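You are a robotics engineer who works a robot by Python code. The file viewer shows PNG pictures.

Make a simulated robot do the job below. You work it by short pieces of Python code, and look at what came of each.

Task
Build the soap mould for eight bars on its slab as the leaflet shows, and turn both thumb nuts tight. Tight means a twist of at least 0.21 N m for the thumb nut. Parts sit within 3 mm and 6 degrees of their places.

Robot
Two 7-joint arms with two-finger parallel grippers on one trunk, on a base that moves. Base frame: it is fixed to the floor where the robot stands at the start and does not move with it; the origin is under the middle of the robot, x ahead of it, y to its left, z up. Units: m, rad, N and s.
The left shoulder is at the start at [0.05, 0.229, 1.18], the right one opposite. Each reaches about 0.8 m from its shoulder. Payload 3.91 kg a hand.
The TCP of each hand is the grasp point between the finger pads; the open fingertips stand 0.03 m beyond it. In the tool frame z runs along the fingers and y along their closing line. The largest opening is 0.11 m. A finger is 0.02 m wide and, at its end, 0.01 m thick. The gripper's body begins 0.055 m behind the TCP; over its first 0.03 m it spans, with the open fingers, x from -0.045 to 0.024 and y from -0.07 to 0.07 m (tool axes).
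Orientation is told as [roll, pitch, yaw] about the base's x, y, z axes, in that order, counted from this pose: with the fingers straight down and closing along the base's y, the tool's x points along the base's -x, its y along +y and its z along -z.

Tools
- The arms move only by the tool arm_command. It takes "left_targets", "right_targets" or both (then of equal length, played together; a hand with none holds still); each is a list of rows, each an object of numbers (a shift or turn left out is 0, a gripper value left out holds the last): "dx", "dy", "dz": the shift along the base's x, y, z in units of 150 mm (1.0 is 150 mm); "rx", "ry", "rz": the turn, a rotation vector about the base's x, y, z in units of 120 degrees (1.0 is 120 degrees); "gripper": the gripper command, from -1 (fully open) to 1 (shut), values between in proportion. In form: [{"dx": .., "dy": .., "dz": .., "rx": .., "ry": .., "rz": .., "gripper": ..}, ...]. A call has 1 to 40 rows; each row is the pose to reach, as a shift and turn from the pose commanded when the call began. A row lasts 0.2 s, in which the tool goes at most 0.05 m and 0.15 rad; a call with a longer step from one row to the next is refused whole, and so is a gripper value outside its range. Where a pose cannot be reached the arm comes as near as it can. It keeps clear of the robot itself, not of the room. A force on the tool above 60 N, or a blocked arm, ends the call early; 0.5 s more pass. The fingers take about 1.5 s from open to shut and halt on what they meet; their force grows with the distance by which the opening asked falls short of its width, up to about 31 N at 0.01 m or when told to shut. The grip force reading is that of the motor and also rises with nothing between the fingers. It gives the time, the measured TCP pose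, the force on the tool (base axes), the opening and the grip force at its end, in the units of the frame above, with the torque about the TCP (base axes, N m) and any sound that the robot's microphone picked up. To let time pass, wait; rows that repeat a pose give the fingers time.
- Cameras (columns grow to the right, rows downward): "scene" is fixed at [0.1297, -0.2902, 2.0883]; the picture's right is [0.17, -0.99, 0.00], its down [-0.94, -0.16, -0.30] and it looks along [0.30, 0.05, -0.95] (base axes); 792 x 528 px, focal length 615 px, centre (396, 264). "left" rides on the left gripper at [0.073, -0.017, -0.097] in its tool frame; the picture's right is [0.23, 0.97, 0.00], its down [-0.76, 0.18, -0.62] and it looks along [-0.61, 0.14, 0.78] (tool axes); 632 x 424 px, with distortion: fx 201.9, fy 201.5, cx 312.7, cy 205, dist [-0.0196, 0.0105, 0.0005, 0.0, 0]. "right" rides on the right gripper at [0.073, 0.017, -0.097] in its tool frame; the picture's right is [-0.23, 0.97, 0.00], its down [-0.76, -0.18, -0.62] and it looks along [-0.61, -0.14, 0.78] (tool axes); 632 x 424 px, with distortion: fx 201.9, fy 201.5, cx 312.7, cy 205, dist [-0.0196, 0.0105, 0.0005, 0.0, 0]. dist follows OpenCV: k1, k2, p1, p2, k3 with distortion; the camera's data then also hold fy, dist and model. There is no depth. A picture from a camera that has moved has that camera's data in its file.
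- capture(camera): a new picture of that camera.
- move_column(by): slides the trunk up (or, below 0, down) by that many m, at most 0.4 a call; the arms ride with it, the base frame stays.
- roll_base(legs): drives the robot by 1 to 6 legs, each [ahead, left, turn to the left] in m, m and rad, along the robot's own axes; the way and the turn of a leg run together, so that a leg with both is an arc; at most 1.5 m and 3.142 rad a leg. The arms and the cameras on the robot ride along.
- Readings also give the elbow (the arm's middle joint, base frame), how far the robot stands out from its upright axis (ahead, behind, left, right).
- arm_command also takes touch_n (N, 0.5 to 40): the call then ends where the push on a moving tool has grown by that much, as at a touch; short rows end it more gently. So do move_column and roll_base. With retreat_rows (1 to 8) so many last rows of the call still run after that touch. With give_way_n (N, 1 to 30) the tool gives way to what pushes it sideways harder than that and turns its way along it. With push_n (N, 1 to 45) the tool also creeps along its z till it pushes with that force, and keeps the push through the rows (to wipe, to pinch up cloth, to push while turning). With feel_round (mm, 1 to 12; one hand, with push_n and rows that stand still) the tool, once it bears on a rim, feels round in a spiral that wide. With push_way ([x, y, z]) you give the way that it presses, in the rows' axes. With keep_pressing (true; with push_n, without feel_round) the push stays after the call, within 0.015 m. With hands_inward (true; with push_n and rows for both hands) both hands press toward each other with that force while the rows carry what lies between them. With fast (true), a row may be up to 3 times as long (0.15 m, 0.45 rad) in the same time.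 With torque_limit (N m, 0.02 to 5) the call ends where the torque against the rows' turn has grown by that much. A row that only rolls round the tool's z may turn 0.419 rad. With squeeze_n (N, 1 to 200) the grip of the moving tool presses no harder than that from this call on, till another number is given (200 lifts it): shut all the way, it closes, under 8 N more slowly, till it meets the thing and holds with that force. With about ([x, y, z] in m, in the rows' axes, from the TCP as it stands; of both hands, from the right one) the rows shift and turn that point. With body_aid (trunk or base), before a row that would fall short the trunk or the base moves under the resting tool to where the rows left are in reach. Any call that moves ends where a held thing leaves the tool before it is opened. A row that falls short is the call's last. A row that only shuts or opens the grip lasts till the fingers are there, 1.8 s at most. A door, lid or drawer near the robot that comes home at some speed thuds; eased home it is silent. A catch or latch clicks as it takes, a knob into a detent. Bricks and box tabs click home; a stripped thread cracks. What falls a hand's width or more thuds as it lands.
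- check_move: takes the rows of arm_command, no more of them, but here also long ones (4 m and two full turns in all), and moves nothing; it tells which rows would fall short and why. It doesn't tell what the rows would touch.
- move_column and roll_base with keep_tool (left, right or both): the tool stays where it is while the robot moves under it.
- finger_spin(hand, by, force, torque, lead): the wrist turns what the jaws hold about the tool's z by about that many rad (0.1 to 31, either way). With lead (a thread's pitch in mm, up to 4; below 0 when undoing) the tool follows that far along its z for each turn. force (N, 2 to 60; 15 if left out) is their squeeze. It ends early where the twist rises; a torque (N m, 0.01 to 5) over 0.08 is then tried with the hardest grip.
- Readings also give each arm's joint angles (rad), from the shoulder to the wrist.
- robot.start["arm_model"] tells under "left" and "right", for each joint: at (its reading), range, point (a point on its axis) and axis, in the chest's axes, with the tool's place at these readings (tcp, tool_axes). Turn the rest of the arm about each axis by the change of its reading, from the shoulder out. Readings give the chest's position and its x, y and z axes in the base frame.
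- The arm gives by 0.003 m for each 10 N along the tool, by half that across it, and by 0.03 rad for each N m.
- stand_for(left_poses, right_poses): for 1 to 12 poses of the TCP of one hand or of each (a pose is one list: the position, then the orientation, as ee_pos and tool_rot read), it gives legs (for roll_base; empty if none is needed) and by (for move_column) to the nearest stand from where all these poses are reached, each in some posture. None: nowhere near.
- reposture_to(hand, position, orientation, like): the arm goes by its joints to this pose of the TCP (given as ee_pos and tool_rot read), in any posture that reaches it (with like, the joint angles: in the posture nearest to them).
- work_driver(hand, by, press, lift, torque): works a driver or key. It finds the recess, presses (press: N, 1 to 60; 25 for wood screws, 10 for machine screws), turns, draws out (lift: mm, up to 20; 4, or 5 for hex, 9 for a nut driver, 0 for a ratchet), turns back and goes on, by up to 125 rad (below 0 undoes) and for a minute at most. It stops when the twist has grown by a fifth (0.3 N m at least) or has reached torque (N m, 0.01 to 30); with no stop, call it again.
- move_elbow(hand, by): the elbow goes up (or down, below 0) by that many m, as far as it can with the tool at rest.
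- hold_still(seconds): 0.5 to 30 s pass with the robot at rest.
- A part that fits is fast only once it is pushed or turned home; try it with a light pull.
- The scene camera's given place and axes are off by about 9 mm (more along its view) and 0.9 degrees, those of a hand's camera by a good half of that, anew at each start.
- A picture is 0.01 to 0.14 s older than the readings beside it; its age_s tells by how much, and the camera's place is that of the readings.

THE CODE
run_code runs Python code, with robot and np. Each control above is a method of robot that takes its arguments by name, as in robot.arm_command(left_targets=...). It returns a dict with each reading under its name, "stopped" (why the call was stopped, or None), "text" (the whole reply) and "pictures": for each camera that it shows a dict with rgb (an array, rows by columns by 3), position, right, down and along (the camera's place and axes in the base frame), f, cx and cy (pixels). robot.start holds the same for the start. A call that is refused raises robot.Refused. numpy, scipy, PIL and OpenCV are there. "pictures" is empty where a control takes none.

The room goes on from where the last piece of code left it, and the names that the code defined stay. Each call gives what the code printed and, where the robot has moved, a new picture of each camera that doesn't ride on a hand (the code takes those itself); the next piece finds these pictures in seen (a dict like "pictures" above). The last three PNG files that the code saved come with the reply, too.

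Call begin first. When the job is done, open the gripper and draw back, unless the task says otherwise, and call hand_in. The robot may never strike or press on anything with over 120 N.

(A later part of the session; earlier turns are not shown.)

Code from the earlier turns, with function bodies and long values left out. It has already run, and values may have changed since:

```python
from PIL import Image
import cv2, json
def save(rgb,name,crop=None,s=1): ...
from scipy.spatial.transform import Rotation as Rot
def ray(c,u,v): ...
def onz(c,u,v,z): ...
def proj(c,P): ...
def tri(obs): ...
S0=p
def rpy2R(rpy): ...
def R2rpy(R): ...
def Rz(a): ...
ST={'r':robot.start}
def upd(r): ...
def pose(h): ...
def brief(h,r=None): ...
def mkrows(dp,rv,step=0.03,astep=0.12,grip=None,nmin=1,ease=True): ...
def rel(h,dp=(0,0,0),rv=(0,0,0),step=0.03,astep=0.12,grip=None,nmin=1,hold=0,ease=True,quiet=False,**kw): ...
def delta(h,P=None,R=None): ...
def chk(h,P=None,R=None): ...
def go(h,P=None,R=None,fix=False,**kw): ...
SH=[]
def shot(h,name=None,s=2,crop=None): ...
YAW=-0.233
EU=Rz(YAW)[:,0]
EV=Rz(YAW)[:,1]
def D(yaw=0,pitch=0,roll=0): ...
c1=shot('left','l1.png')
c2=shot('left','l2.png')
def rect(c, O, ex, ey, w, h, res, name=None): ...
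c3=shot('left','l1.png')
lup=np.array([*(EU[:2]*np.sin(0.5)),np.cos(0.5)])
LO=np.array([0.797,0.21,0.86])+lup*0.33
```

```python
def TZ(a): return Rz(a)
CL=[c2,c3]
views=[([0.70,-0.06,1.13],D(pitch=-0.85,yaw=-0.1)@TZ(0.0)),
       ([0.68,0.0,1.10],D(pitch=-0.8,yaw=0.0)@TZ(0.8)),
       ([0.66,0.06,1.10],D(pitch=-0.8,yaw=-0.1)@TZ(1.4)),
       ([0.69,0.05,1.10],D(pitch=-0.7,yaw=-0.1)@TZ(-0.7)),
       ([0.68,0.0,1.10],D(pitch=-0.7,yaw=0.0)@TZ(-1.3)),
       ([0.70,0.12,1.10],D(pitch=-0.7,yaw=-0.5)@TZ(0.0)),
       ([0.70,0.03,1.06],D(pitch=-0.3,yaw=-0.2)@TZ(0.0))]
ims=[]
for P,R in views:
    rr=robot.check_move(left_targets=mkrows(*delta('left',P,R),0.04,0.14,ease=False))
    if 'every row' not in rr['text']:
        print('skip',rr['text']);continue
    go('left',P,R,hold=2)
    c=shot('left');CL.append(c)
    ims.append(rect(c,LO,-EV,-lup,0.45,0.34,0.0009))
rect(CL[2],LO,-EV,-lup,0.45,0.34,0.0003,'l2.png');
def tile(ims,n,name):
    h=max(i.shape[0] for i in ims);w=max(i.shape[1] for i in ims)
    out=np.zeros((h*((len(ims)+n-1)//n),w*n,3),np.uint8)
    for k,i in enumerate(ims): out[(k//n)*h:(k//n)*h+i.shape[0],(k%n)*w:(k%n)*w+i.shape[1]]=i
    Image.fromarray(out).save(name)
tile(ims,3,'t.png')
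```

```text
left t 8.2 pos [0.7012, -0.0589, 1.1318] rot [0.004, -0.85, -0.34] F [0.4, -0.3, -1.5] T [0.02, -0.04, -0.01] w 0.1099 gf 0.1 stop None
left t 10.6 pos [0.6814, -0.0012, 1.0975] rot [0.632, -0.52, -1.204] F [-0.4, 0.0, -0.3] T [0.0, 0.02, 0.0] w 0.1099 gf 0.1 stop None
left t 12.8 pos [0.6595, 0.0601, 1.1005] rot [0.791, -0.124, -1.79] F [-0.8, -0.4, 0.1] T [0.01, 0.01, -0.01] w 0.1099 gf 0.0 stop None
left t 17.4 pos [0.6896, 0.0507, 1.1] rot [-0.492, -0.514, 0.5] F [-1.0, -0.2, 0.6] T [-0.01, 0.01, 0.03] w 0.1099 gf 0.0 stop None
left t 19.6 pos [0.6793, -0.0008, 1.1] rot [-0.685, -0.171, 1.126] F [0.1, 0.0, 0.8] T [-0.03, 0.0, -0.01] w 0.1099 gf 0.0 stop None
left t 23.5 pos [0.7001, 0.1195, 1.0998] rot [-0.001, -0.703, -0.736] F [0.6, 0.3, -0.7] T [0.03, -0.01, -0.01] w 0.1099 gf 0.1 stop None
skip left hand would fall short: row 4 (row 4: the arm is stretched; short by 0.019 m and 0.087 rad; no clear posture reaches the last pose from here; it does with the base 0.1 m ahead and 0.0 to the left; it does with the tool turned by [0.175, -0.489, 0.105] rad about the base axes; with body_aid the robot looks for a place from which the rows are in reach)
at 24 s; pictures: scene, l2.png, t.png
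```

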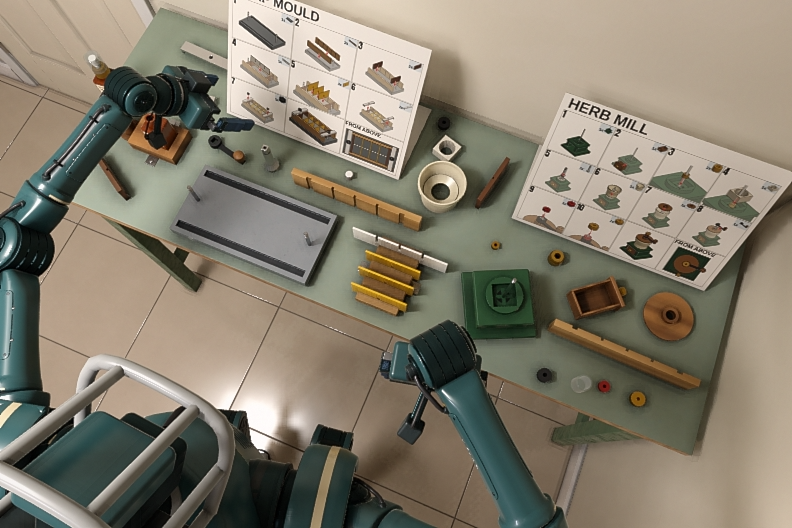

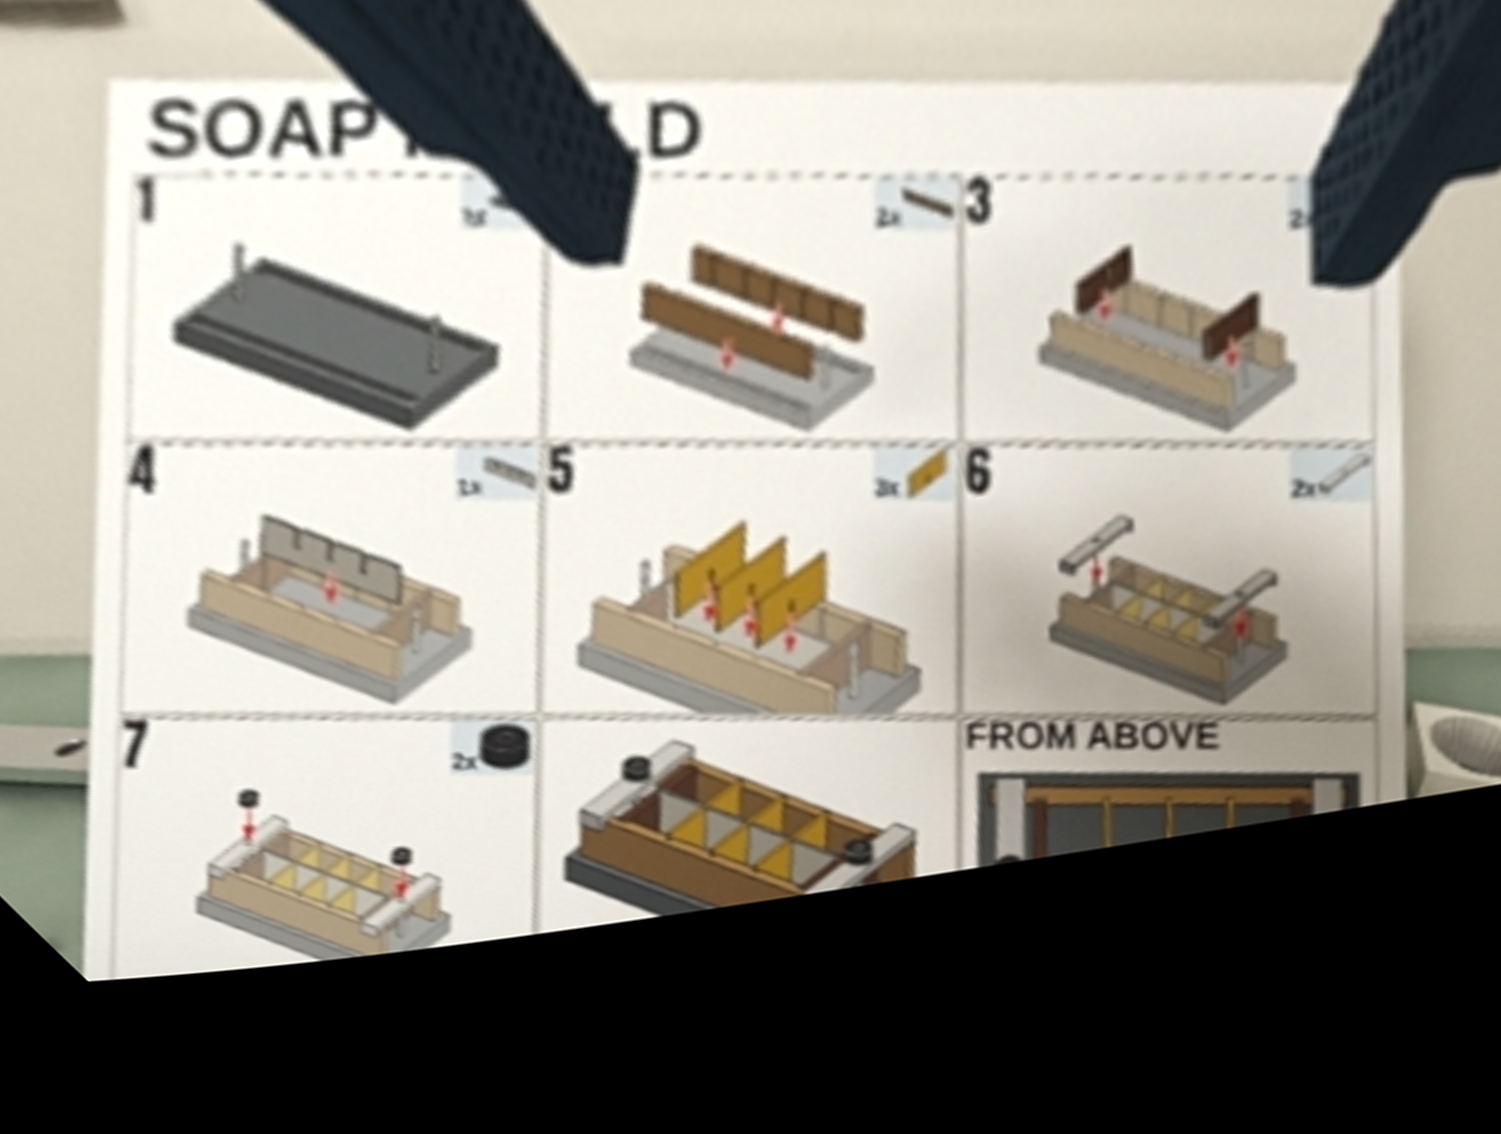

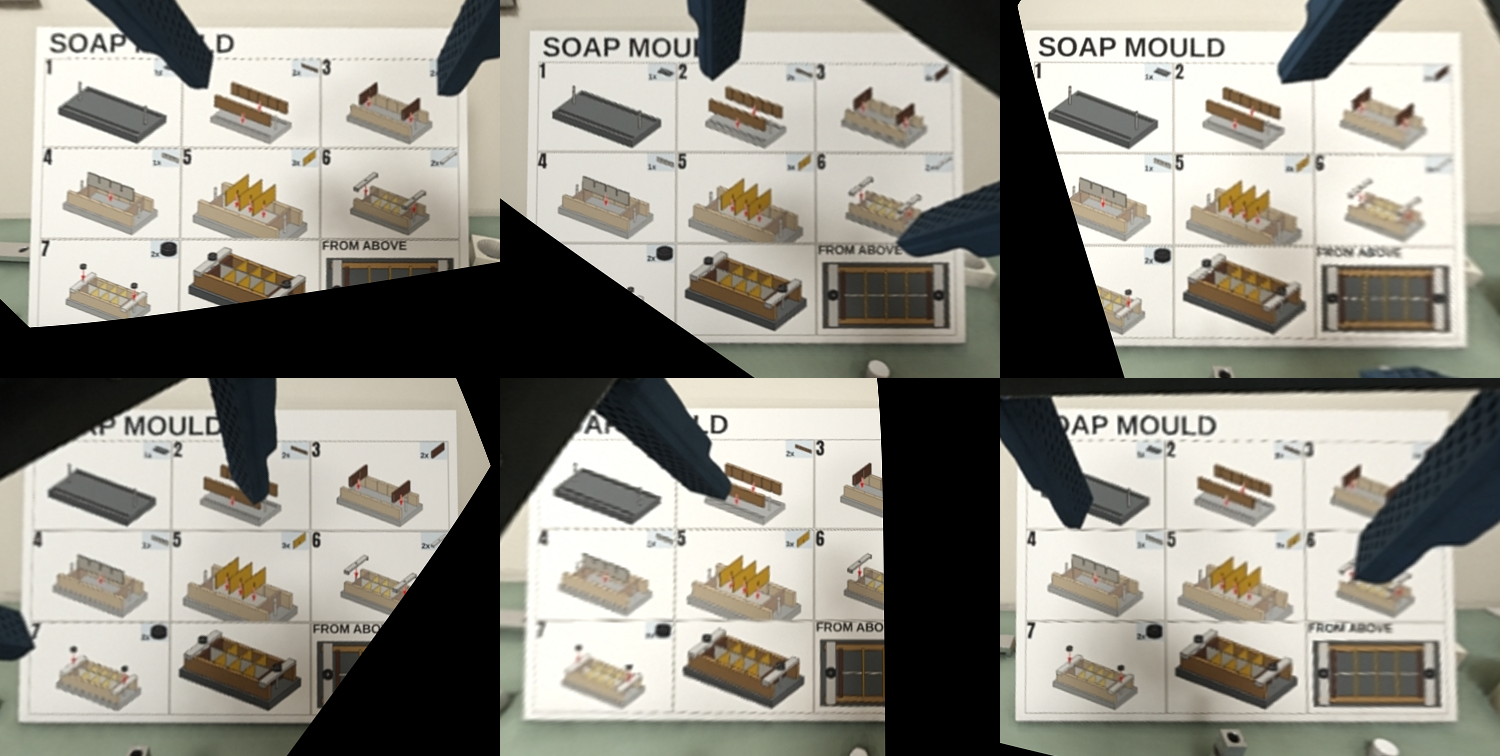

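```python
def safe_go(h,P,R,**kw):
    rr=robot.check_move(**{h+'_targets':mkrows(*delta(h,P,R),0.04,0.14,ease=False)})
    if 'every row' not in rr['text']:
        print('skip',rr['text']);return None
    return go(h,P,R,**kw)
SL=[c1]
for P,R in [([0.57,0.08,1.05],D()),([0.53,0.02,1.06],D(yaw=1.2)),([0.55,0.14,1.06],D(yaw=-1.3)),([0.42,0.32,1.14],D())]:
    if safe_go('left',P,R,hold=2): SL.append(shot('left'))
tile([c['rgb'] for c in SL[1:]],2,'t.png')
chk('right',[0.55,-0.15,1.15],D(pitch=-0.5))
```

```text
left t 26.0 pos [0.5694, 0.0812, 1.0497] rot [0.008, -0.002, -0.23] F [1.1, 0.5, 0.5] T [-0.01, -0.03, -0.01] w 0.1099 gf 0.0 stop None
left t 28.9 pos [0.5311, 0.0194, 1.0588] rot [0.0, 0.001, 0.963] F [0.1, -0.3, -0.4] T [0.03, 0.02, 0.0] w 0.1099 gf 0.0 stop None
left t 34.1 pos [0.5483, 0.1399, 1.0622] rot [-0.004, 0.002, -1.528] F [-0.5, -0.1, -0.4] T [0.04, 0.02, 0.0] w 0.1099 gf 0.1 stop None
left t 37.1 pos [0.4205, 0.3197, 1.1403] rot [-0.005, 0.002, -0.237] F [-0.3, -0.2, -0.4] T [0.01, 0.03, 0.01] w 0.1099 gf 0.0 stop None
right hand would fall short: row 9 (row 9: joint 1, 2 at its end (1 is at the shoulder); short by 0.004 m and 0.0 rad; another posture of the arm reaches the last pose; with body_aid the robot looks for a place from which the rows are in reach)
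at 37 s; pictures: scene, t.png
```

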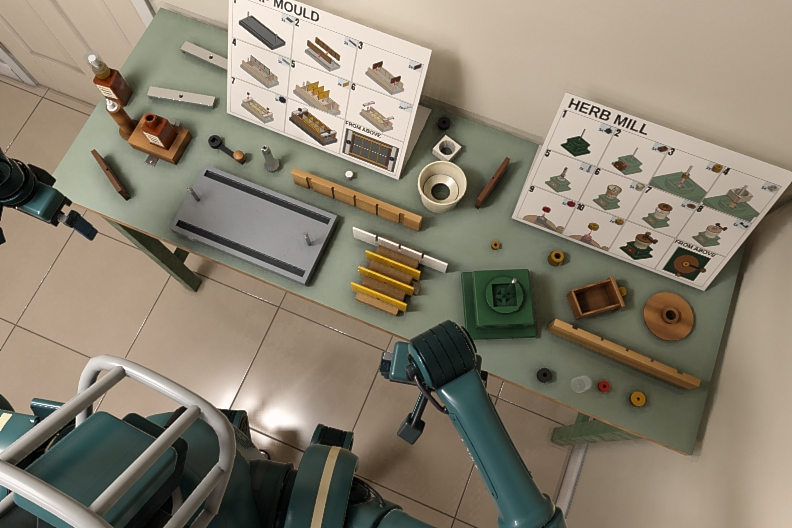

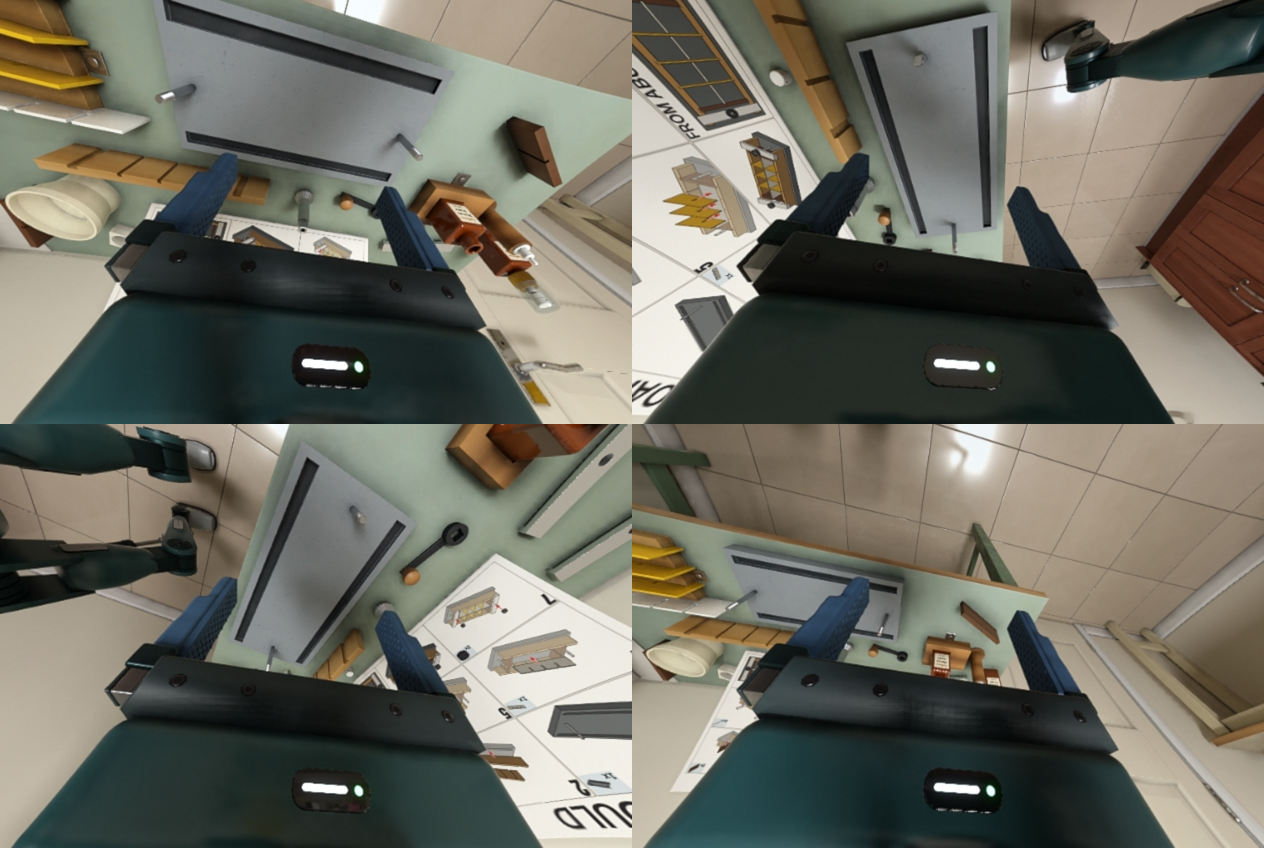

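```python
print(ST['r']['left_joint angles'],ST['r']['left_elbow'],ST['r']['chest position'])
AM=robot.start['arm_model']
def fk(h,q,chest=None):
    m=AM[h];T=np.eye(4);pts=[]
    for i in range(7):
        ax=np.array(m['axis'][i]);ax/=np.linalg.norm(ax);pt=np.array(m['point'][i])
        pts.append((T@np.r_[pt,1])[:3])
        Rj=Rot.from_rotvec(ax*(q[i]-m['at'][i])).as_matrix()
        Tj=np.eye(4);Tj[:3,:3]=Rj;Tj[:3,3]=pt-Rj@pt
        T=T@Tj
    P=(T@np.r_[m['tcp'],1])[:3];R=T[:3,:3]@np.array(m['tool_axes']).T
    cp=np.array(ST['r']['chest position']);CA=np.array(ST['r']['chest axes']).T
    if chest is not None: cp,CA=chest
    return cp+CA@P,CA@R,[cp+CA@x for x in pts]
q=ST['r']['left_joint angles']
for h in ('left','right'):
    P,R,pts=fk(h,q);print(h,P,R2rpy(R),pts[3])
```

```text
[1.808, 1.096, -1.372, 1.792, 1.782, -1.943, 0.515] [0.2033, 0.4926, 1.2191] [0.0002, -0.0009, 1.1766]
left [0.4209 0.3201 1.1408] [-0.003   0.0018 -0.2326] [0.204  0.4949 1.2179]
right [ 0.4208 -0.3217  1.1408] [0.003  0.0018 0.2325] [ 0.204  -0.4966  1.2178]
at 37 s; pictures: none, as the robot has not moved
```

```python
r=upd(robot.reposture_to(hand='right',position=[0.40,-0.33,1.19],orientation=[0,0,0.0],like=[1.7,1.0,-1.37,1.8,1.7,-1.8,0.7]))
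brief('right');print(r['right_joint angles'],r['right_elbow'])
```

```text
right t 43.5 pos [0.4007, -0.3299, 1.191] rot [0.001, 0.004, -0.005] F [0.1, 0.5, -0.1] T [-0.04, -0.01, 0.02] w 0.1098 gf 0.0 stop None
[2.011, 1.107, -1.459, 1.766, 1.888, -2.021, 0.749] [0.1902, -0.4954, 1.2442]
at 44 s; pictures: scene
```

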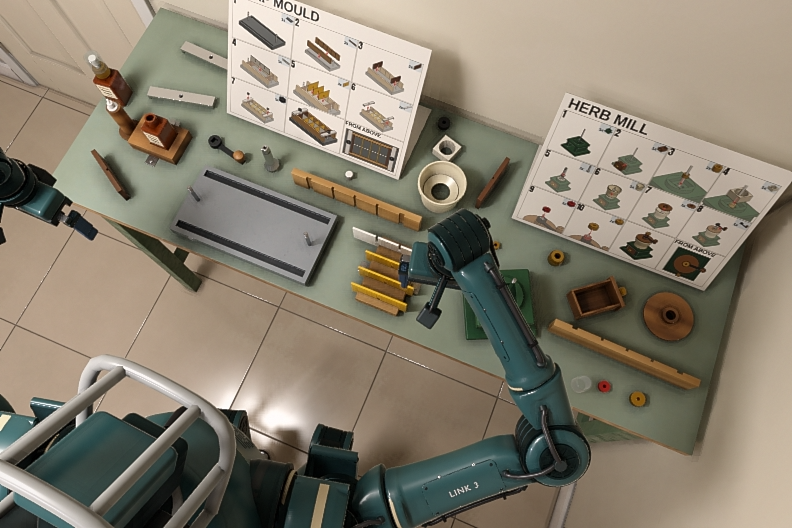

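```python
CR=[];ims=[]
views=[([0.60,-0.15,1.12],D(pitch=-0.6,yaw=0.3)),
       ([0.70,-0.03,1.12],D(pitch=-0.85,yaw=0.3)@TZ(0.0)),
       ([0.68,0.0,1.10],D(pitch=-0.8,yaw=0.2)@TZ(0.8)),
       ([0.66,0.0,1.10],D(pitch=-0.8,yaw=0.2)@TZ(1.3)),
       ([0.72,-0.03,1.08],D(pitch=-0.7,yaw=0.2)@TZ(0)),
       ([0.69,0.0,1.10],D(pitch=-0.7,yaw=0.1)@TZ(-0.7)),
       ([0.68,-0.03,1.10],D(pitch=-0.7,yaw=0.1)@TZ(-1.3)),
       ([0.68,-0.12,1.10],D(pitch=-0.7,yaw=0.6)@TZ(0.0))]
for P,R in views:
    if safe_go('right',P,R,hold=2):
        c=shot('right');CR.append(c)
        ims.append(rect(c,LO,-EV,-lup,0.45,0.34,0.0009))
tile(ims,3,'t.png')
SR=[]
for P,R in [([0.54,0.05,1.06],D(yaw=0.2)),([0.52,-0.05,1.06],D(yaw=1.3)),([0.52,0.08,1.06],D(yaw=-1.0)),([0.50,-0.22,1.08],D(yaw=0.2))]:
    if safe_go('right',P,R,hold=2): SR.append(shot('right'))
tile([c['rgb'] for c in SR],2,'t2.png')
```

```text
right t 46.4 pos [0.5992, -0.1498, 1.119] rot [-0.002, -0.607, 0.069] F [-0.3, 0.2, 0.0] T [0.02, 0.03, -0.02] w 0.1098 gf 0.1 stop None
right t 48.6 pos [0.7001, -0.0306, 1.1201] rot [-0.002, -0.844, 0.069] F [0.1, 0.5, -0.1] T [0.01, -0.01, 0.03] w 0.1098 gf 0.0 stop None
right t 51.1 pos [0.6798, -0.0001, 1.0994] rot [0.635, -0.528, -1.004] F [-1.1, -0.4, -0.1] T [-0.01, -0.01, -0.01] w 0.1098 gf 0.0 stop None
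right t 53.0 pos [0.6604, -0.0004, 1.0991] rot [0.78, -0.191, -1.414] F [0.3, -0.7, -0.5] T [-0.01, 0.01, 0.0] w 0.1098 gf 0.0 stop None
right t 56.1 pos [0.7199, -0.0296, 1.0818] rot [0.005, -0.704, -0.039] F [-0.4, 0.2, -0.3] T [-0.02, 0.02, 0.06] w 0.1098 gf 0.0 stop None
right t 58.2 pos [0.6894, 0.0003, 1.0996] rot [-0.493, -0.511, 0.701] F [0.5, 0.0, 0.0] T [-0.05, -0.01, -0.02] w 0.1098 gf 0.0 stop None
right t 60.2 pos [0.6812, -0.0313, 1.1002] rot [-0.688, -0.174, 1.232] F [-1.0, -0.5, -0.1] T [-0.01, -0.03, 0.01] w 0.1098 gf 0.1 stop None
right t 62.9 pos [0.6784, -0.1184, 1.1006] rot [0.002, -0.7, 0.364] F [-0.4, -0.2, 0.0] T [-0.01, -0.02, 0.0] w 0.1098 gf 0.1 stop None
right t 65.4 pos [0.5401, 0.0496, 1.0595] rot [0.0, 0.0, -0.033] F [-0.5, -0.1, 0.5] T [0.02, -0.01, -0.01] w 0.1098 gf 0.1 stop None
right t 68.3 pos [0.5205, -0.0498, 1.0584] rot [-0.003, 0.002, 1.066] F [0.0, -0.4, -0.7] T [0.0, 0.03, 0.0] w 0.1098 gf 0.1 stop None
right t 73.2 pos [0.5205, 0.08, 1.0602] rot [0.003, -0.007, -1.231] F [0.4, -0.3, 0.8] T [-0.03, -0.01, 0.02] w 0.1098 gf 0.1 stop None
right t 76.4 pos [0.4982, -0.2192, 1.0809] rot [-0.003, 0.002, -0.034] F [0.4, 0.2, -0.8] T [0.04, -0.01, 0.01] w 0.1098 gf 0.1 stop None
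at 76 s; pictures: scene, t.png, t2.png
```

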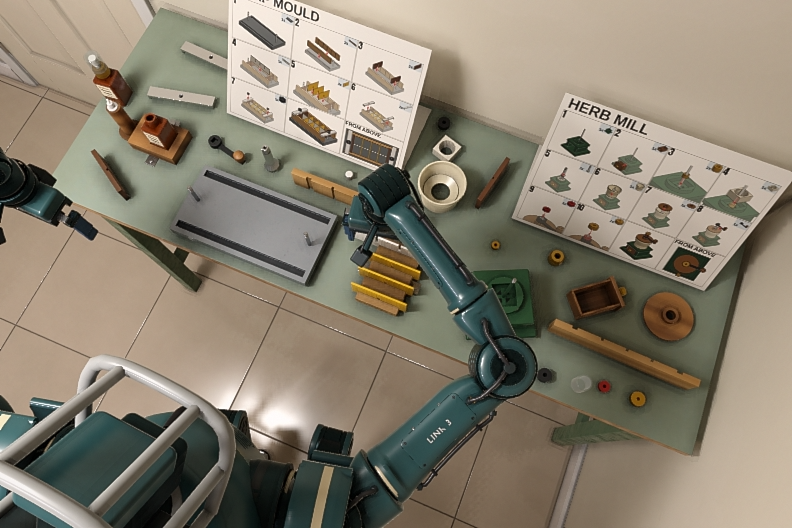

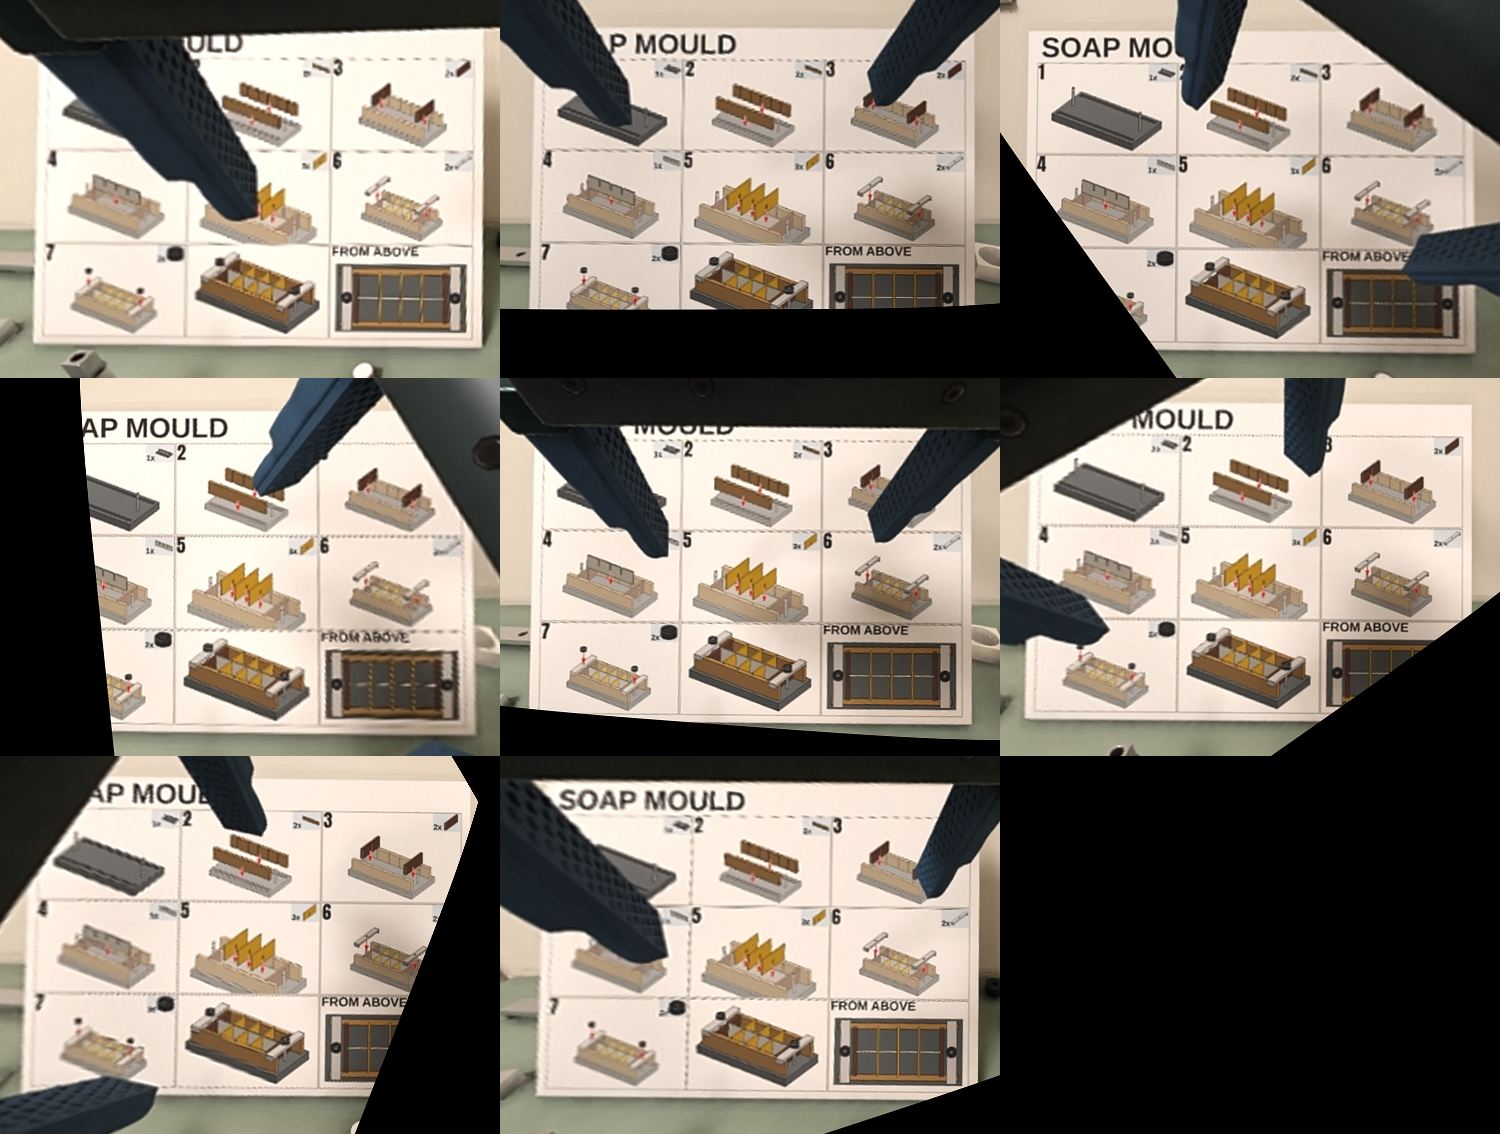

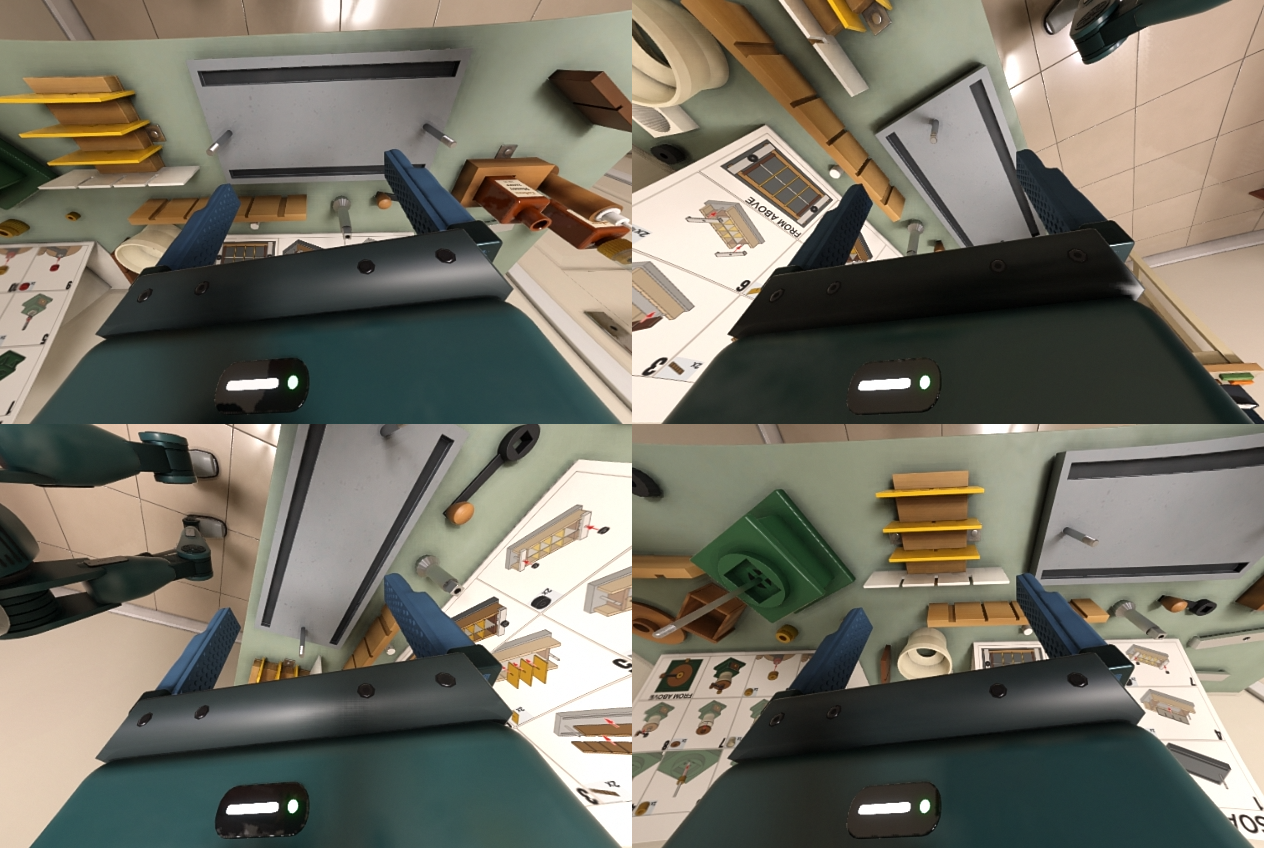

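```python
from scipy.optimize import least_squares
from scipy.sparse import lil_matrix
for c in (CL[1],CL[4],CR[1],CR[5]):
    print(c['R'].T@(c['position']-c['tcp']), c['R'].T@c['along'], c['R'].T@c['right'])
allv=CL+SL[2:4]+CR+[SR[1],SR[2],SR[3]]+[S0]
res=0.0006
def gray(im): return cv2.cvtColor(im,cv2.COLOR_RGB2GRAY).astype(np.float32)
RI=[gray(rect(c,LO,-EV,-lup,0.45,0.34,res)) for c in allv]
refs=[allv.index(CR[4]) if False else len(CL)+2+4, len(CL)+2+0, 3]
tracks=[]
used=[]
for ri in refs:
    G=RI[ri]
    m=np.zeros(G.shape,np.uint8);m[55:490,65:680]=255
    m[cv2.erode((cv2.blur(G,(31,31))>110).astype(np.uint8),np.ones((15,15),np.uint8))==0]=0
    pts=cv2.goodFeaturesToTrack(G,120,0.05,20,mask=m,blockSize=9)
    for x,y in pts[:,0].astype(int):
        if any(abs(x-a)<14 and abs(y-b)<14 for a,b in used): continue
        H=20;T=G[y-H:y+H+1,x-H:x+H+1];obs=[]
        for k,I in enumerate(RI):
            Wn=36
            if y-H-Wn<0 or x-H-Wn<0:
                Ip=cv2.copyMakeBorder(I,60,60,60,60,cv2.BORDER_CONSTANT)
            Ip=cv2.copyMakeBorder(I,60,60,60,60,cv2.BORDER_CONSTANT)
            W=Ip[y+60-H-Wn:y+60+H+Wn+1,x+60-H-Wn:x+60+H+Wn+1]
            s=cv2.matchTemplate(W,T,cv2.TM_CCOEFF_NORMED)
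            j,i=np.unravel_index(s.argmax(),s.shape)
            if s[j,i]<0.88 or not(0<i<2*Wn and 0<j<2*Wn): continue
            di=0.5*(s[j,i-1]-s[j,i+1])/(s[j,i-1]-2*s[j,i]+s[j,i+1]);dj=0.5*(s[j-1,i]-s[j+1,i])/(s[j-1,i]-2*s[j,i]+s[j+1,i])
            P=LO-EV*(x+i+di-Wn)*res-lup*(y+j+dj-Wn)*res
            obs.append((k,*proj(allv[k],P)[0]))
        if len(obs)>=6: tracks.append(obs);used.append((x,y))
print(len(tracks),np.bincount([o[0] for t in tracks for o in t],minlength=len(allv)))
```

```text
[ 0.0724 -0.0176 -0.0972] [-0.6071  0.1426  0.7817] [ 0.2261  0.9742 -0.0021]
[ 0.0715 -0.0169 -0.0976] [-0.6085  0.1408  0.781 ] [0.2258 0.9743 0.0003]
[ 0.0735  0.017  -0.0985] [-0.6061 -0.1427  0.7824] [-0.2274  0.9737  0.0014]
[ 0.0729  0.0178 -0.0977] [-0.6064 -0.1421  0.7824] [-0.2271  0.9739  0.0007]
149 [116 119 128 129 126 114 108 103  43  53 117 129 123 118 126 128 131 127  29  44  24 105]
at 76 s; pictures: none, as the robot has not moved
```

```python
def corr(c,x):
    M=np.stack([c['right'],c['down'],c['along']],1)
    U,_,Vt=np.linalg.svd(M);M=U@Vt
    M2=M@Rot.from_rotvec(x[3:6]).as_matrix()
    d=dict(c);d['position']=np.array(c['position'])+M@x[:3];d['right'],d['down'],d['along']=M2.T
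    return d
hidx={'left':0,'right':1}
camk=[hidx.get(c.get('hand'),2) for c in allv]
OB=np.array([(ti,*o) for ti,t in enumerate(tracks) for o in t])
P0=np.array([tri([(allv[k],u,v) for k,u,v in t])[0] for t in tracks])
def BA(OB,pv=True,sp=0.0004,sr=0.0015):
    nv=len(allv);nt=len(tracks)
    ti=OB[:,0].astype(int);vi=OB[:,1].astype(int)
    def f(x):
        he=x[:18].reshape(3,6);pvx=x[18:18+6*nv].reshape(nv,6);pl=x[18+6*nv:21+6*nv];ab=x[21+6*nv:].reshape(-1,2)
        n=np.cross(-EV,-lup)
        P=LO-ab[:,:1]*EV-ab[:,1:]*lup+n*(pl[0]+pl[1]*ab[:,:1]+pl[2]*ab[:,1:])
        out=np.zeros((len(OB),2))
        for k in range(nv):
            m=vi==k
            out[m]=proj(corr(allv[k],he[camk[k]]+pvx[k]),P[ti[m]])-OB[m,2:]
        return np.r_[out.ravel()/0.25,(pvx/np.array([sp]*3+[sr]*3)).ravel(),(he/np.array([0.008]*3+[0.015]*3)).ravel()]
    x0=np.r_[np.zeros(21+6*nv),np.stack([(P0-LO)@-EV,(P0-LO)@-lup],1).ravel()]
    Sp=lil_matrix((2*len(OB)+6*nv+18,len(x0)))
    for i in range(len(OB)):
        for rr in (2*i,2*i+1):
            Sp[rr,6*camk[vi[i]]:6*camk[vi[i]]+6]=1;Sp[rr,18+6*vi[i]:24+6*vi[i]]=1;Sp[rr,18+6*nv:21+6*nv]=1;Sp[rr,21+6*nv+2*ti[i]:23+6*nv+2*ti[i]]=1
    for i in range(6*nv): Sp[2*len(OB)+i,18+i]=1
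    for i in range(18): Sp[2*len(OB)+6*nv+i,i]=1
    from scipy.optimize._numdiff import approx_derivative,group_columns
    g=group_columns(Sp);x=x0.copy()
    for it in range(8):
        r0=f(x);J=approx_derivative(f,x,method='2-point',abs_step=1e-6,sparsity=(Sp,g)).toarray()
        w=np.ones(len(r0));e=np.abs(r0[:2*len(OB)]);
        if it>1: w[:2*len(OB)]=1/(1+(e/2)**2)
        Hh=J.T@(J*w[:,None]);x=x-np.linalg.solve(Hh,J.T@(w*r0))
    return x,f(x),np.sqrt(np.diag(np.linalg.inv(Hh)))
for sp,sr in [(1e-6,1e-6),(0.0004,0.0015)]:
    x,rs,sd=BA(OB,sp=sp,sr=sr)
    print('rms px',np.sqrt(np.mean((rs[:2*len(OB)]*0.25)**2)),'med',np.median(np.abs(rs[:2*len(OB)]*0.25)))
    print(x[:18].reshape(3,6));print(sd[:18].reshape(3,6))
print(x[18:18+6*len(allv)].reshape(-1,6)*1000)
```

```text
rms px 1.4101803994584756 med 0.22085278958800814
[[ 0.0007 -0.0032 -0.0092 -0.006   0.0004 -0.0029]
 [ 0.0034 -0.0001 -0.001   0.0086  0.0067 -0.0025]
 [ 0.0012  0.0012  0.0034  0.0052  0.01   -0.0039]]
[[0.0001 0.0001 0.     0.0002 0.0001 0.0001]
 [0.0001 0.0001 0.     0.0002 0.0001 0.0001]
 [0.002  0.002  0.001  0.0016 0.0014 0.0008]]
rms px 1.3512421268421981 med 0.05175656758466829
[[ 0.0017 -0.0026 -0.0092 -0.0045 -0.0016 -0.0034]
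 [ 0.0043  0.0002 -0.0012  0.0093  0.0054 -0.0044]
 [ 0.0018 -0.      0.0021  0.0042  0.0097 -0.0048]]
[[0.0002 0.0003 0.0003 0.0007 0.0008 0.0009]
 [0.0002 0.0003 0.0003 0.0007 0.0008 0.0009]
 [0.0022 0.0021 0.0016 0.0022 0.0021 0.0019]]
[[ 0.0836  0.7299 -0.2306 -2.9907  0.7263  1.1403]
 [-0.0508 -0.5569  0.678   0.5717 -1.3732 -1.1618]
 [ 1.0675 -0.2318  0.1388 -0.0318  0.1905  0.8277]
 [ 0.0234  0.0158 -0.4275 -0.1835 -0.9267 -0.1856]
 [-0.2586 -0.3383 -0.5169  1.3278  0.7903 -1.1595]
 [-0.4508 -0.0315  0.6402 -1.1551 -0.8624 -1.2948]
 [ 0.3445  0.5309 -0.243  -0.5162  0.9158  1.0338]
 [-0.6207  0.1386  0.3726  0.4656 -1.045  -0.177 ]
 [ 0.1431 -0.0567 -0.0991  0.9097  0.6942 -0.1085]
 [-0.2769 -0.2065 -0.3354  1.5581  0.8742  1.0513]
 [ 0.1207  0.2806  0.3278 -1.1353 -0.2836 -0.129 ]
 [ 0.1541 -0.4112  0.2105 -0.6563  0.4873  0.936 ]
 [-0.2486 -0.1757  0.1382  0.7903  0.1061 -1.4851]
 [ 0.302   0.2732 -0.0204  0.7237  0.5735  0.5165]
 [-0.2025  0.3976 -0.5517  0.1645 -1.4391 -0.6274]
 [-0.2141 -0.347   0.3561 -0.677   0.4955  0.0638]
 [ 0.0052 -0.4744  0.0077  1.3063  0.2285 -0.6415]
 [-0.3118  0.4158 -0.6563 -0.5941 -0.8886  0.1055]
 [ 0.1399 -0.2    -0.0798  0.3763  0.5068  0.929 ]
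 [ 0.1525  0.1438  0.1486 -0.558  -0.2442  0.3928]
 [ 0.1132  0.0976  0.1162  0.3523  0.5115 -0.1046]
 [ 0.0044 -0.0001  0.0052  0.0417  0.0966 -0.0476]]
at 76 s; pictures: none, as the robot has not moved
```

```python
HE={'left':x[:6].copy(),'right':x[6:12].copy(),'scene':x[12:18].copy()}
def cal(c):
    if c.get('cal'): return c
    d=corr(c,HE[c.get('hand','scene')]);d['cal']=True;return d
def shot(h,name=None,s=2,crop=None):
    c=robot.capture(camera=h)['pictures'][h]
    if h!='scene':
        c['hand']=h;c['tcp'],c['R']=pose(h);c['width']=ST['r'][h+'_width']
    c=cal(c);SH.append(c);c['id']=len(SH)-1
    if name: save(c['rgb'],name,crop,s)
    return c
SL=[cal(c) for c in SL];SR=[cal(c) for c in SR];CL=[cal(c) for c in CL];CR=[cal(c) for c in CR];S0c=cal(S0)
from PIL import ImageDraw
def top(c,C,z,hw,hh,res=0.0004,yaw=None,grid=0.02,name=None):
    # top view, up = table depth (u), right = -v ; labels are offsets (u,v) from C in mm
    eu,ev=(EU,EV) if yaw is None else (Rz(yaw)[:,0],Rz(yaw)[:,1])
    O=np.array([C[0],C[1],z])+eu*hh+ev*hw
    im=Image.fromarray(rect(c,O,-ev,-eu,2*hw,2*hh,res))
    if grid:
        d=ImageDraw.Draw(im)
        for k in range(-int(hw/grid),int(hw/grid)+1):
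            X=(hw-k*grid)/res;d.line([X,0,X,8],fill=(255,0,0));d.text((X+2,8),'%d'%round(k*grid*1000),fill=(255,0,0))
            for j in range(-int(hh/grid),int(hh/grid)+1):
                Y=(hh-j*grid)/res;d.point([X,Y],fill=(255,0,0));d.point([X+1,Y],fill=(255,0,0));d.point([X,Y+1],fill=(255,0,0));d.point([X-1,Y],fill=(255,0,0));d.point([X,Y-1],fill=(255,0,0))
        for j in range(-int(hh/grid),int(hh/grid)+1):
            Y=(hh-j*grid)/res;d.line([0,Y,8,Y],fill=(255,0,0));d.text((10,Y-5),'%d'%round(j*grid*1000),fill=(255,0,0))
    if name: im.save(name)
    return np.array(im)
print('studL base',tri([(CL[0],509.5,18),(SL[0],380.5,156.5),(SR[0],425,127),(SL[1],397,137)]))
print('groove corner',tri([(SL[0],188,53.5),(SR[0],200,71.5),(SL[2],972-632,28)]))
C=[0.555,0.075]
tile([top(c,C,0.885,0.18,0.11,0.0005) for c in (SL[0],SL[1],SL[2],SL[3],SR[0],SR[2])],2,'t.png')
```

```text
studL base (array([0.5887, 0.2004, 0.8766]), array([0.0015, 0.0021, 0.0006, 0.0015]))
groove corner (array([ 0.459 , -0.0618,  0.8716]), array([0.0045, 0.0042, 0.0079]))
at 76 s; pictures: t.png
```

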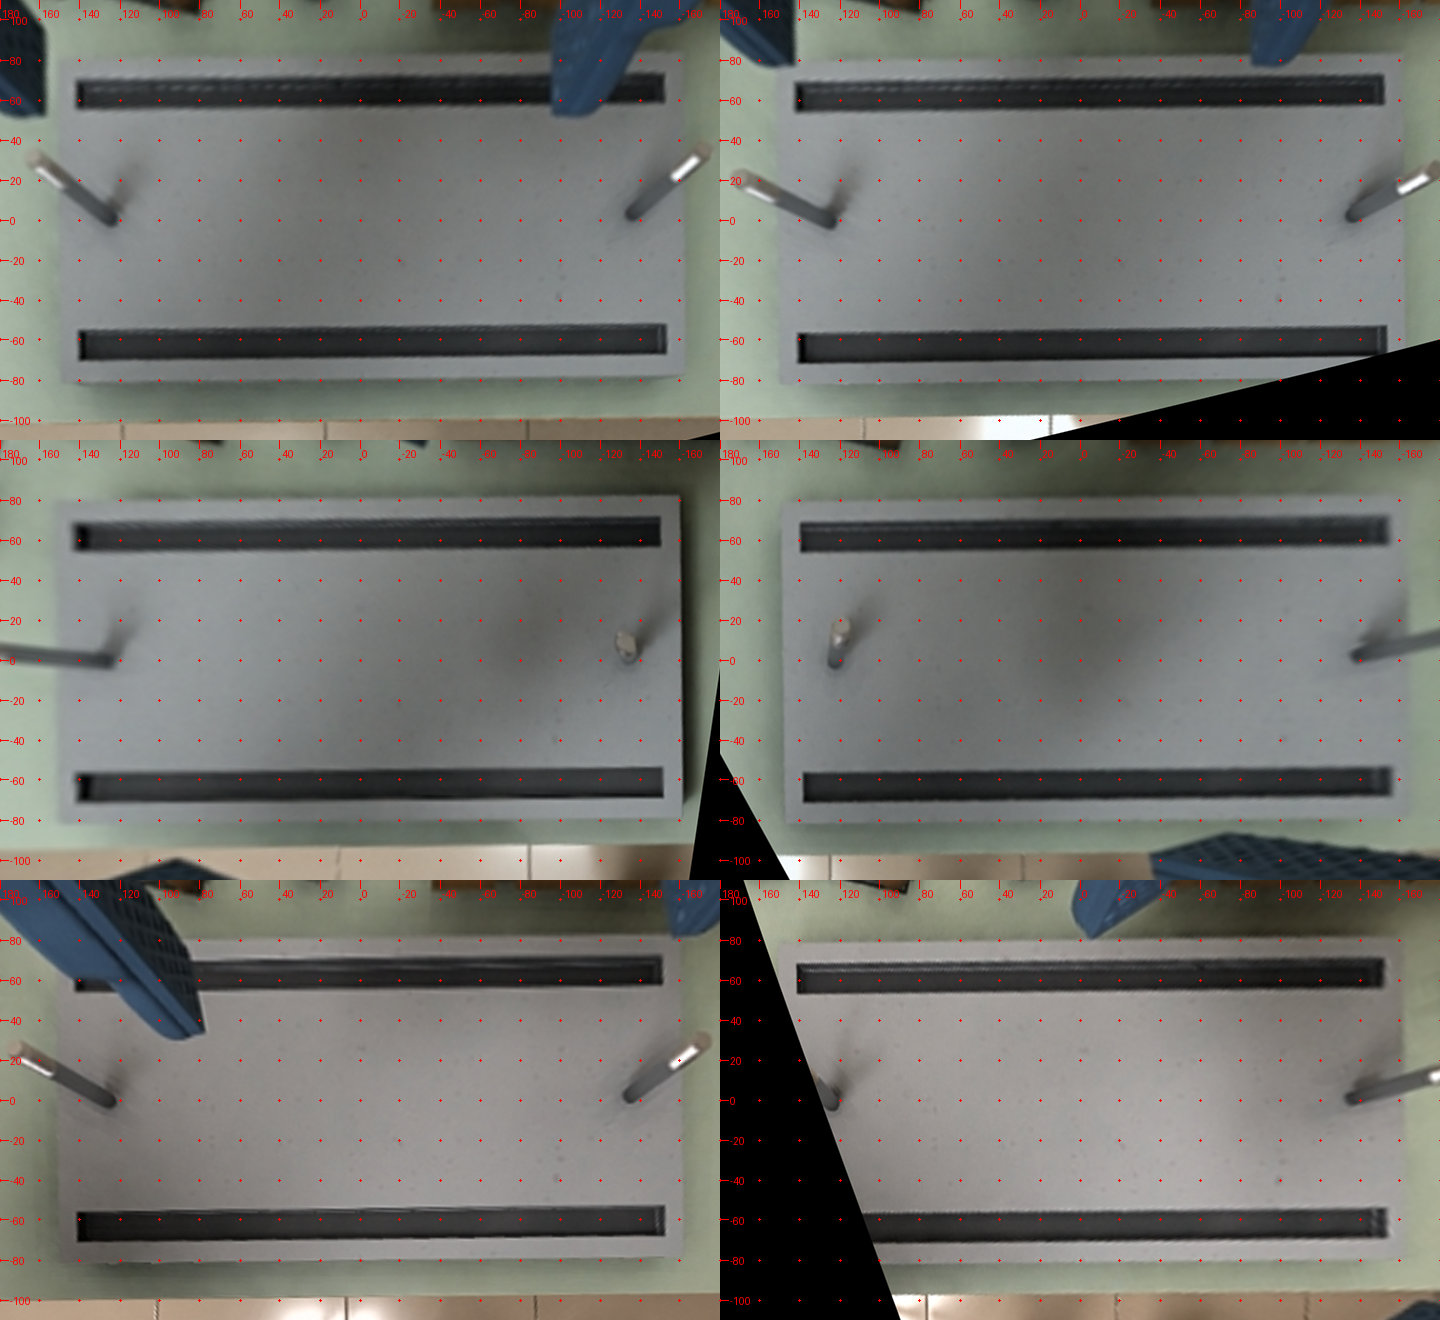

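```python
from scipy.ndimage import map_coordinates, gaussian_filter
def edgefit(model,x0,cams,free=None,wins=(4,2.5,1.5),ns=25,thr=6,prior=None,verbose=True):
    # model(x,cam)-> list of (A,B) or (A,B,side) ; side: 3D direction toward the brighter side
    x=np.array(x0,float);free=list(range(len(x))) if free is None else list(free)
    for c in cams:
        if 'lin' not in c: c['lin']=c['rgb'].astype(np.float32)
    for win in wins:
        data=[]
        for ci,c in enumerate(cams):
            H,W=c['rgb'].shape[:2]
            for si,s in enumerate(model(x,c)):
                if s is None: continue
                A,B=np.array(s[0]),np.array(s[1])
                if (A-c['position'])@c['along']<0.02 or (B-c['position'])@c['along']<0.02: continue
                Lp=np.linalg.norm(np.diff(proj(c,[A,B]),axis=0));n=int(np.clip(Lp/2,2,ns))
                t=(np.arange(n)+0.5)/n*0.86+0.07
                P=A+t[:,None]*(B-A);uv=proj(c,P);d=proj(c,P+(B-A)*1e-3)-uv;d/=np.linalg.norm(d,axis=1)[:,None]+1e-12
                nr=np.stack([-d[:,1],d[:,0]],1);o=np.arange(-win-1,win+1.01,0.25)
                Q=uv[:,None]+o[None,:,None]*nr[:,None]
                I=np.stack([map_coordinates(c['lin'][...,k],[Q[...,1],Q[...,0]],order=1) for k in range(3)],-1)
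                G=(I[:,4:]-I[:,:-4]);oo=o[2:-2]
                if len(s)>2 and s[2] is not None:
                    sg=np.sign(np.sum((proj(c,P+np.array(s[2])*1e-3)-uv)*nr,1));g=G.mean(-1)*sg[:,None]
                else: g=np.linalg.norm(G,axis=-1)/1.73
                g=gaussian_filter(g,(0,1.0),mode='nearest')
                for i in range(n):
                    if not(3<uv[i,0]<W-4 and 3<uv[i,1]<H-4): continue
                    j=g[i].argmax()
                    if j==0 or j==len(oo)-1 or g[i,j]<thr: continue
                    den=g[i,j-1]-2*g[i,j]+g[i,j+1];dj=0.5*(g[i,j-1]-g[i,j+1])/den if den<0 else 0
                    data.append((ci,si,t[i],*(uv[i]+nr[i]*(oo[j]+dj*0.25)),*nr[i]))
        data=np.array(data)
        def f(y):
            xx=x.copy();xx[free]=y;out=[]
            for ci,c in enumerate(cams):
                dd=data[data[:,0]==ci]
                if not len(dd): continue
                S=model(xx,c);A=np.array([S[int(k)][0] for k in dd[:,1]]);B=np.array([S[int(k)][1] for k in dd[:,1]])
                out.append(np.sum((proj(c,A+dd[:,2:3]*(B-A))-dd[:,3:5])*dd[:,5:7],1))
            out.append((y-np.array(x0,float)[free])*(20 if prior is None else np.array(prior)[free]))
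            return np.concatenate(out)
        s=least_squares(f,x[free],loss='cauchy',f_scale=0.4,x_scale=0.001,diff_step=None)
        x[free]=s.x
    if verbose: print('n',len(data),'med res',round(float(np.median(np.abs(s.fun))),3),'x',x)
    return x
def overlay(model,x,c,s=4,crop=None,pad=15,col=(255,0,0)):
    segs=[q for q in model(x,c) if q is not None]
    pts=[proj(c,np.array(q[0])+np.linspace(0,1,12)[:,None]*(np.array(q[1])-np.array(q[0]))) for q in segs]
    H,W=c['rgb'].shape[:2]
    if crop is None:
        a=np.concatenate(pts);crop=(int(np.clip(a[:,0].min()-pad,0,W-20)),int(np.clip(a[:,1].min()-pad,0,H-20)),int(np.clip(a[:,0].max()+pad,20,W)),int(np.clip(a[:,1].max()+pad,20,H)))
    im=Image.fromarray(c['rgb']).crop(crop)
    if s>20: s=min(s/im.width,s/im.height)
    im=im.resize((int(im.width*s),int(im.height*s)),Image.BICUBIC);d=ImageDraw.Draw(im)
    for p_ in pts: d.line([tuple((q+0.5-np.array(crop[:2]))*s) for q in p_],fill=col)
    return np.array(im)
def frame(cx,cy,yaw,z=0):
    R=Rz(yaw);O=np.array([cx,cy,z]);return (lambda u,v,w=0: O+R@np.array([u,v,w])),R[:,0],R[:,1]
def slabm(x,c):
    F,eu,ev=frame(x[0],x[1],x[2],x[3]);gi,go_,gl=x[4:7];S=[]
    for s in (1,-1):
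        S+=[(F(s*gi,-gl),F(s*gi,gl),-s*eu),(F(s*go_,-gl),F(s*go_,gl),s*eu)]
        for e in (1,-1): S.append((F(s*gi,e*gl),F(s*go_,e*gl),e*ev))
    return S
c0=np.array([*C,0])+0.001*EU-0.0055*EV
x0=[c0[0],c0[1],YAW+0.01,0.882,0.0555,0.0705,0.147]
xs=edgefit(slabm,x0,SL[:4]+SR)
edgefit(slabm,xs,SL[:4]);edgefit(slabm,xs,SR);
tile([overlay(slabm,xs,c,700) for c in (SL[1],SL[2],SR[0],SR[2])],2,'t.png')
```

```text
n 923 med res 0.22 x [ 0.5536  0.0697 -0.222   0.8884  0.0543  0.0694  0.1454]
n 480 med res 0.162 x [ 0.5535  0.0696 -0.2217  0.8893  0.0542  0.0692  0.145 ]
n 444 med res 0.235 x [ 0.5537  0.0701 -0.2231  0.8872  0.0545  0.0697  0.1459]
at 76 s; pictures: t.png
```

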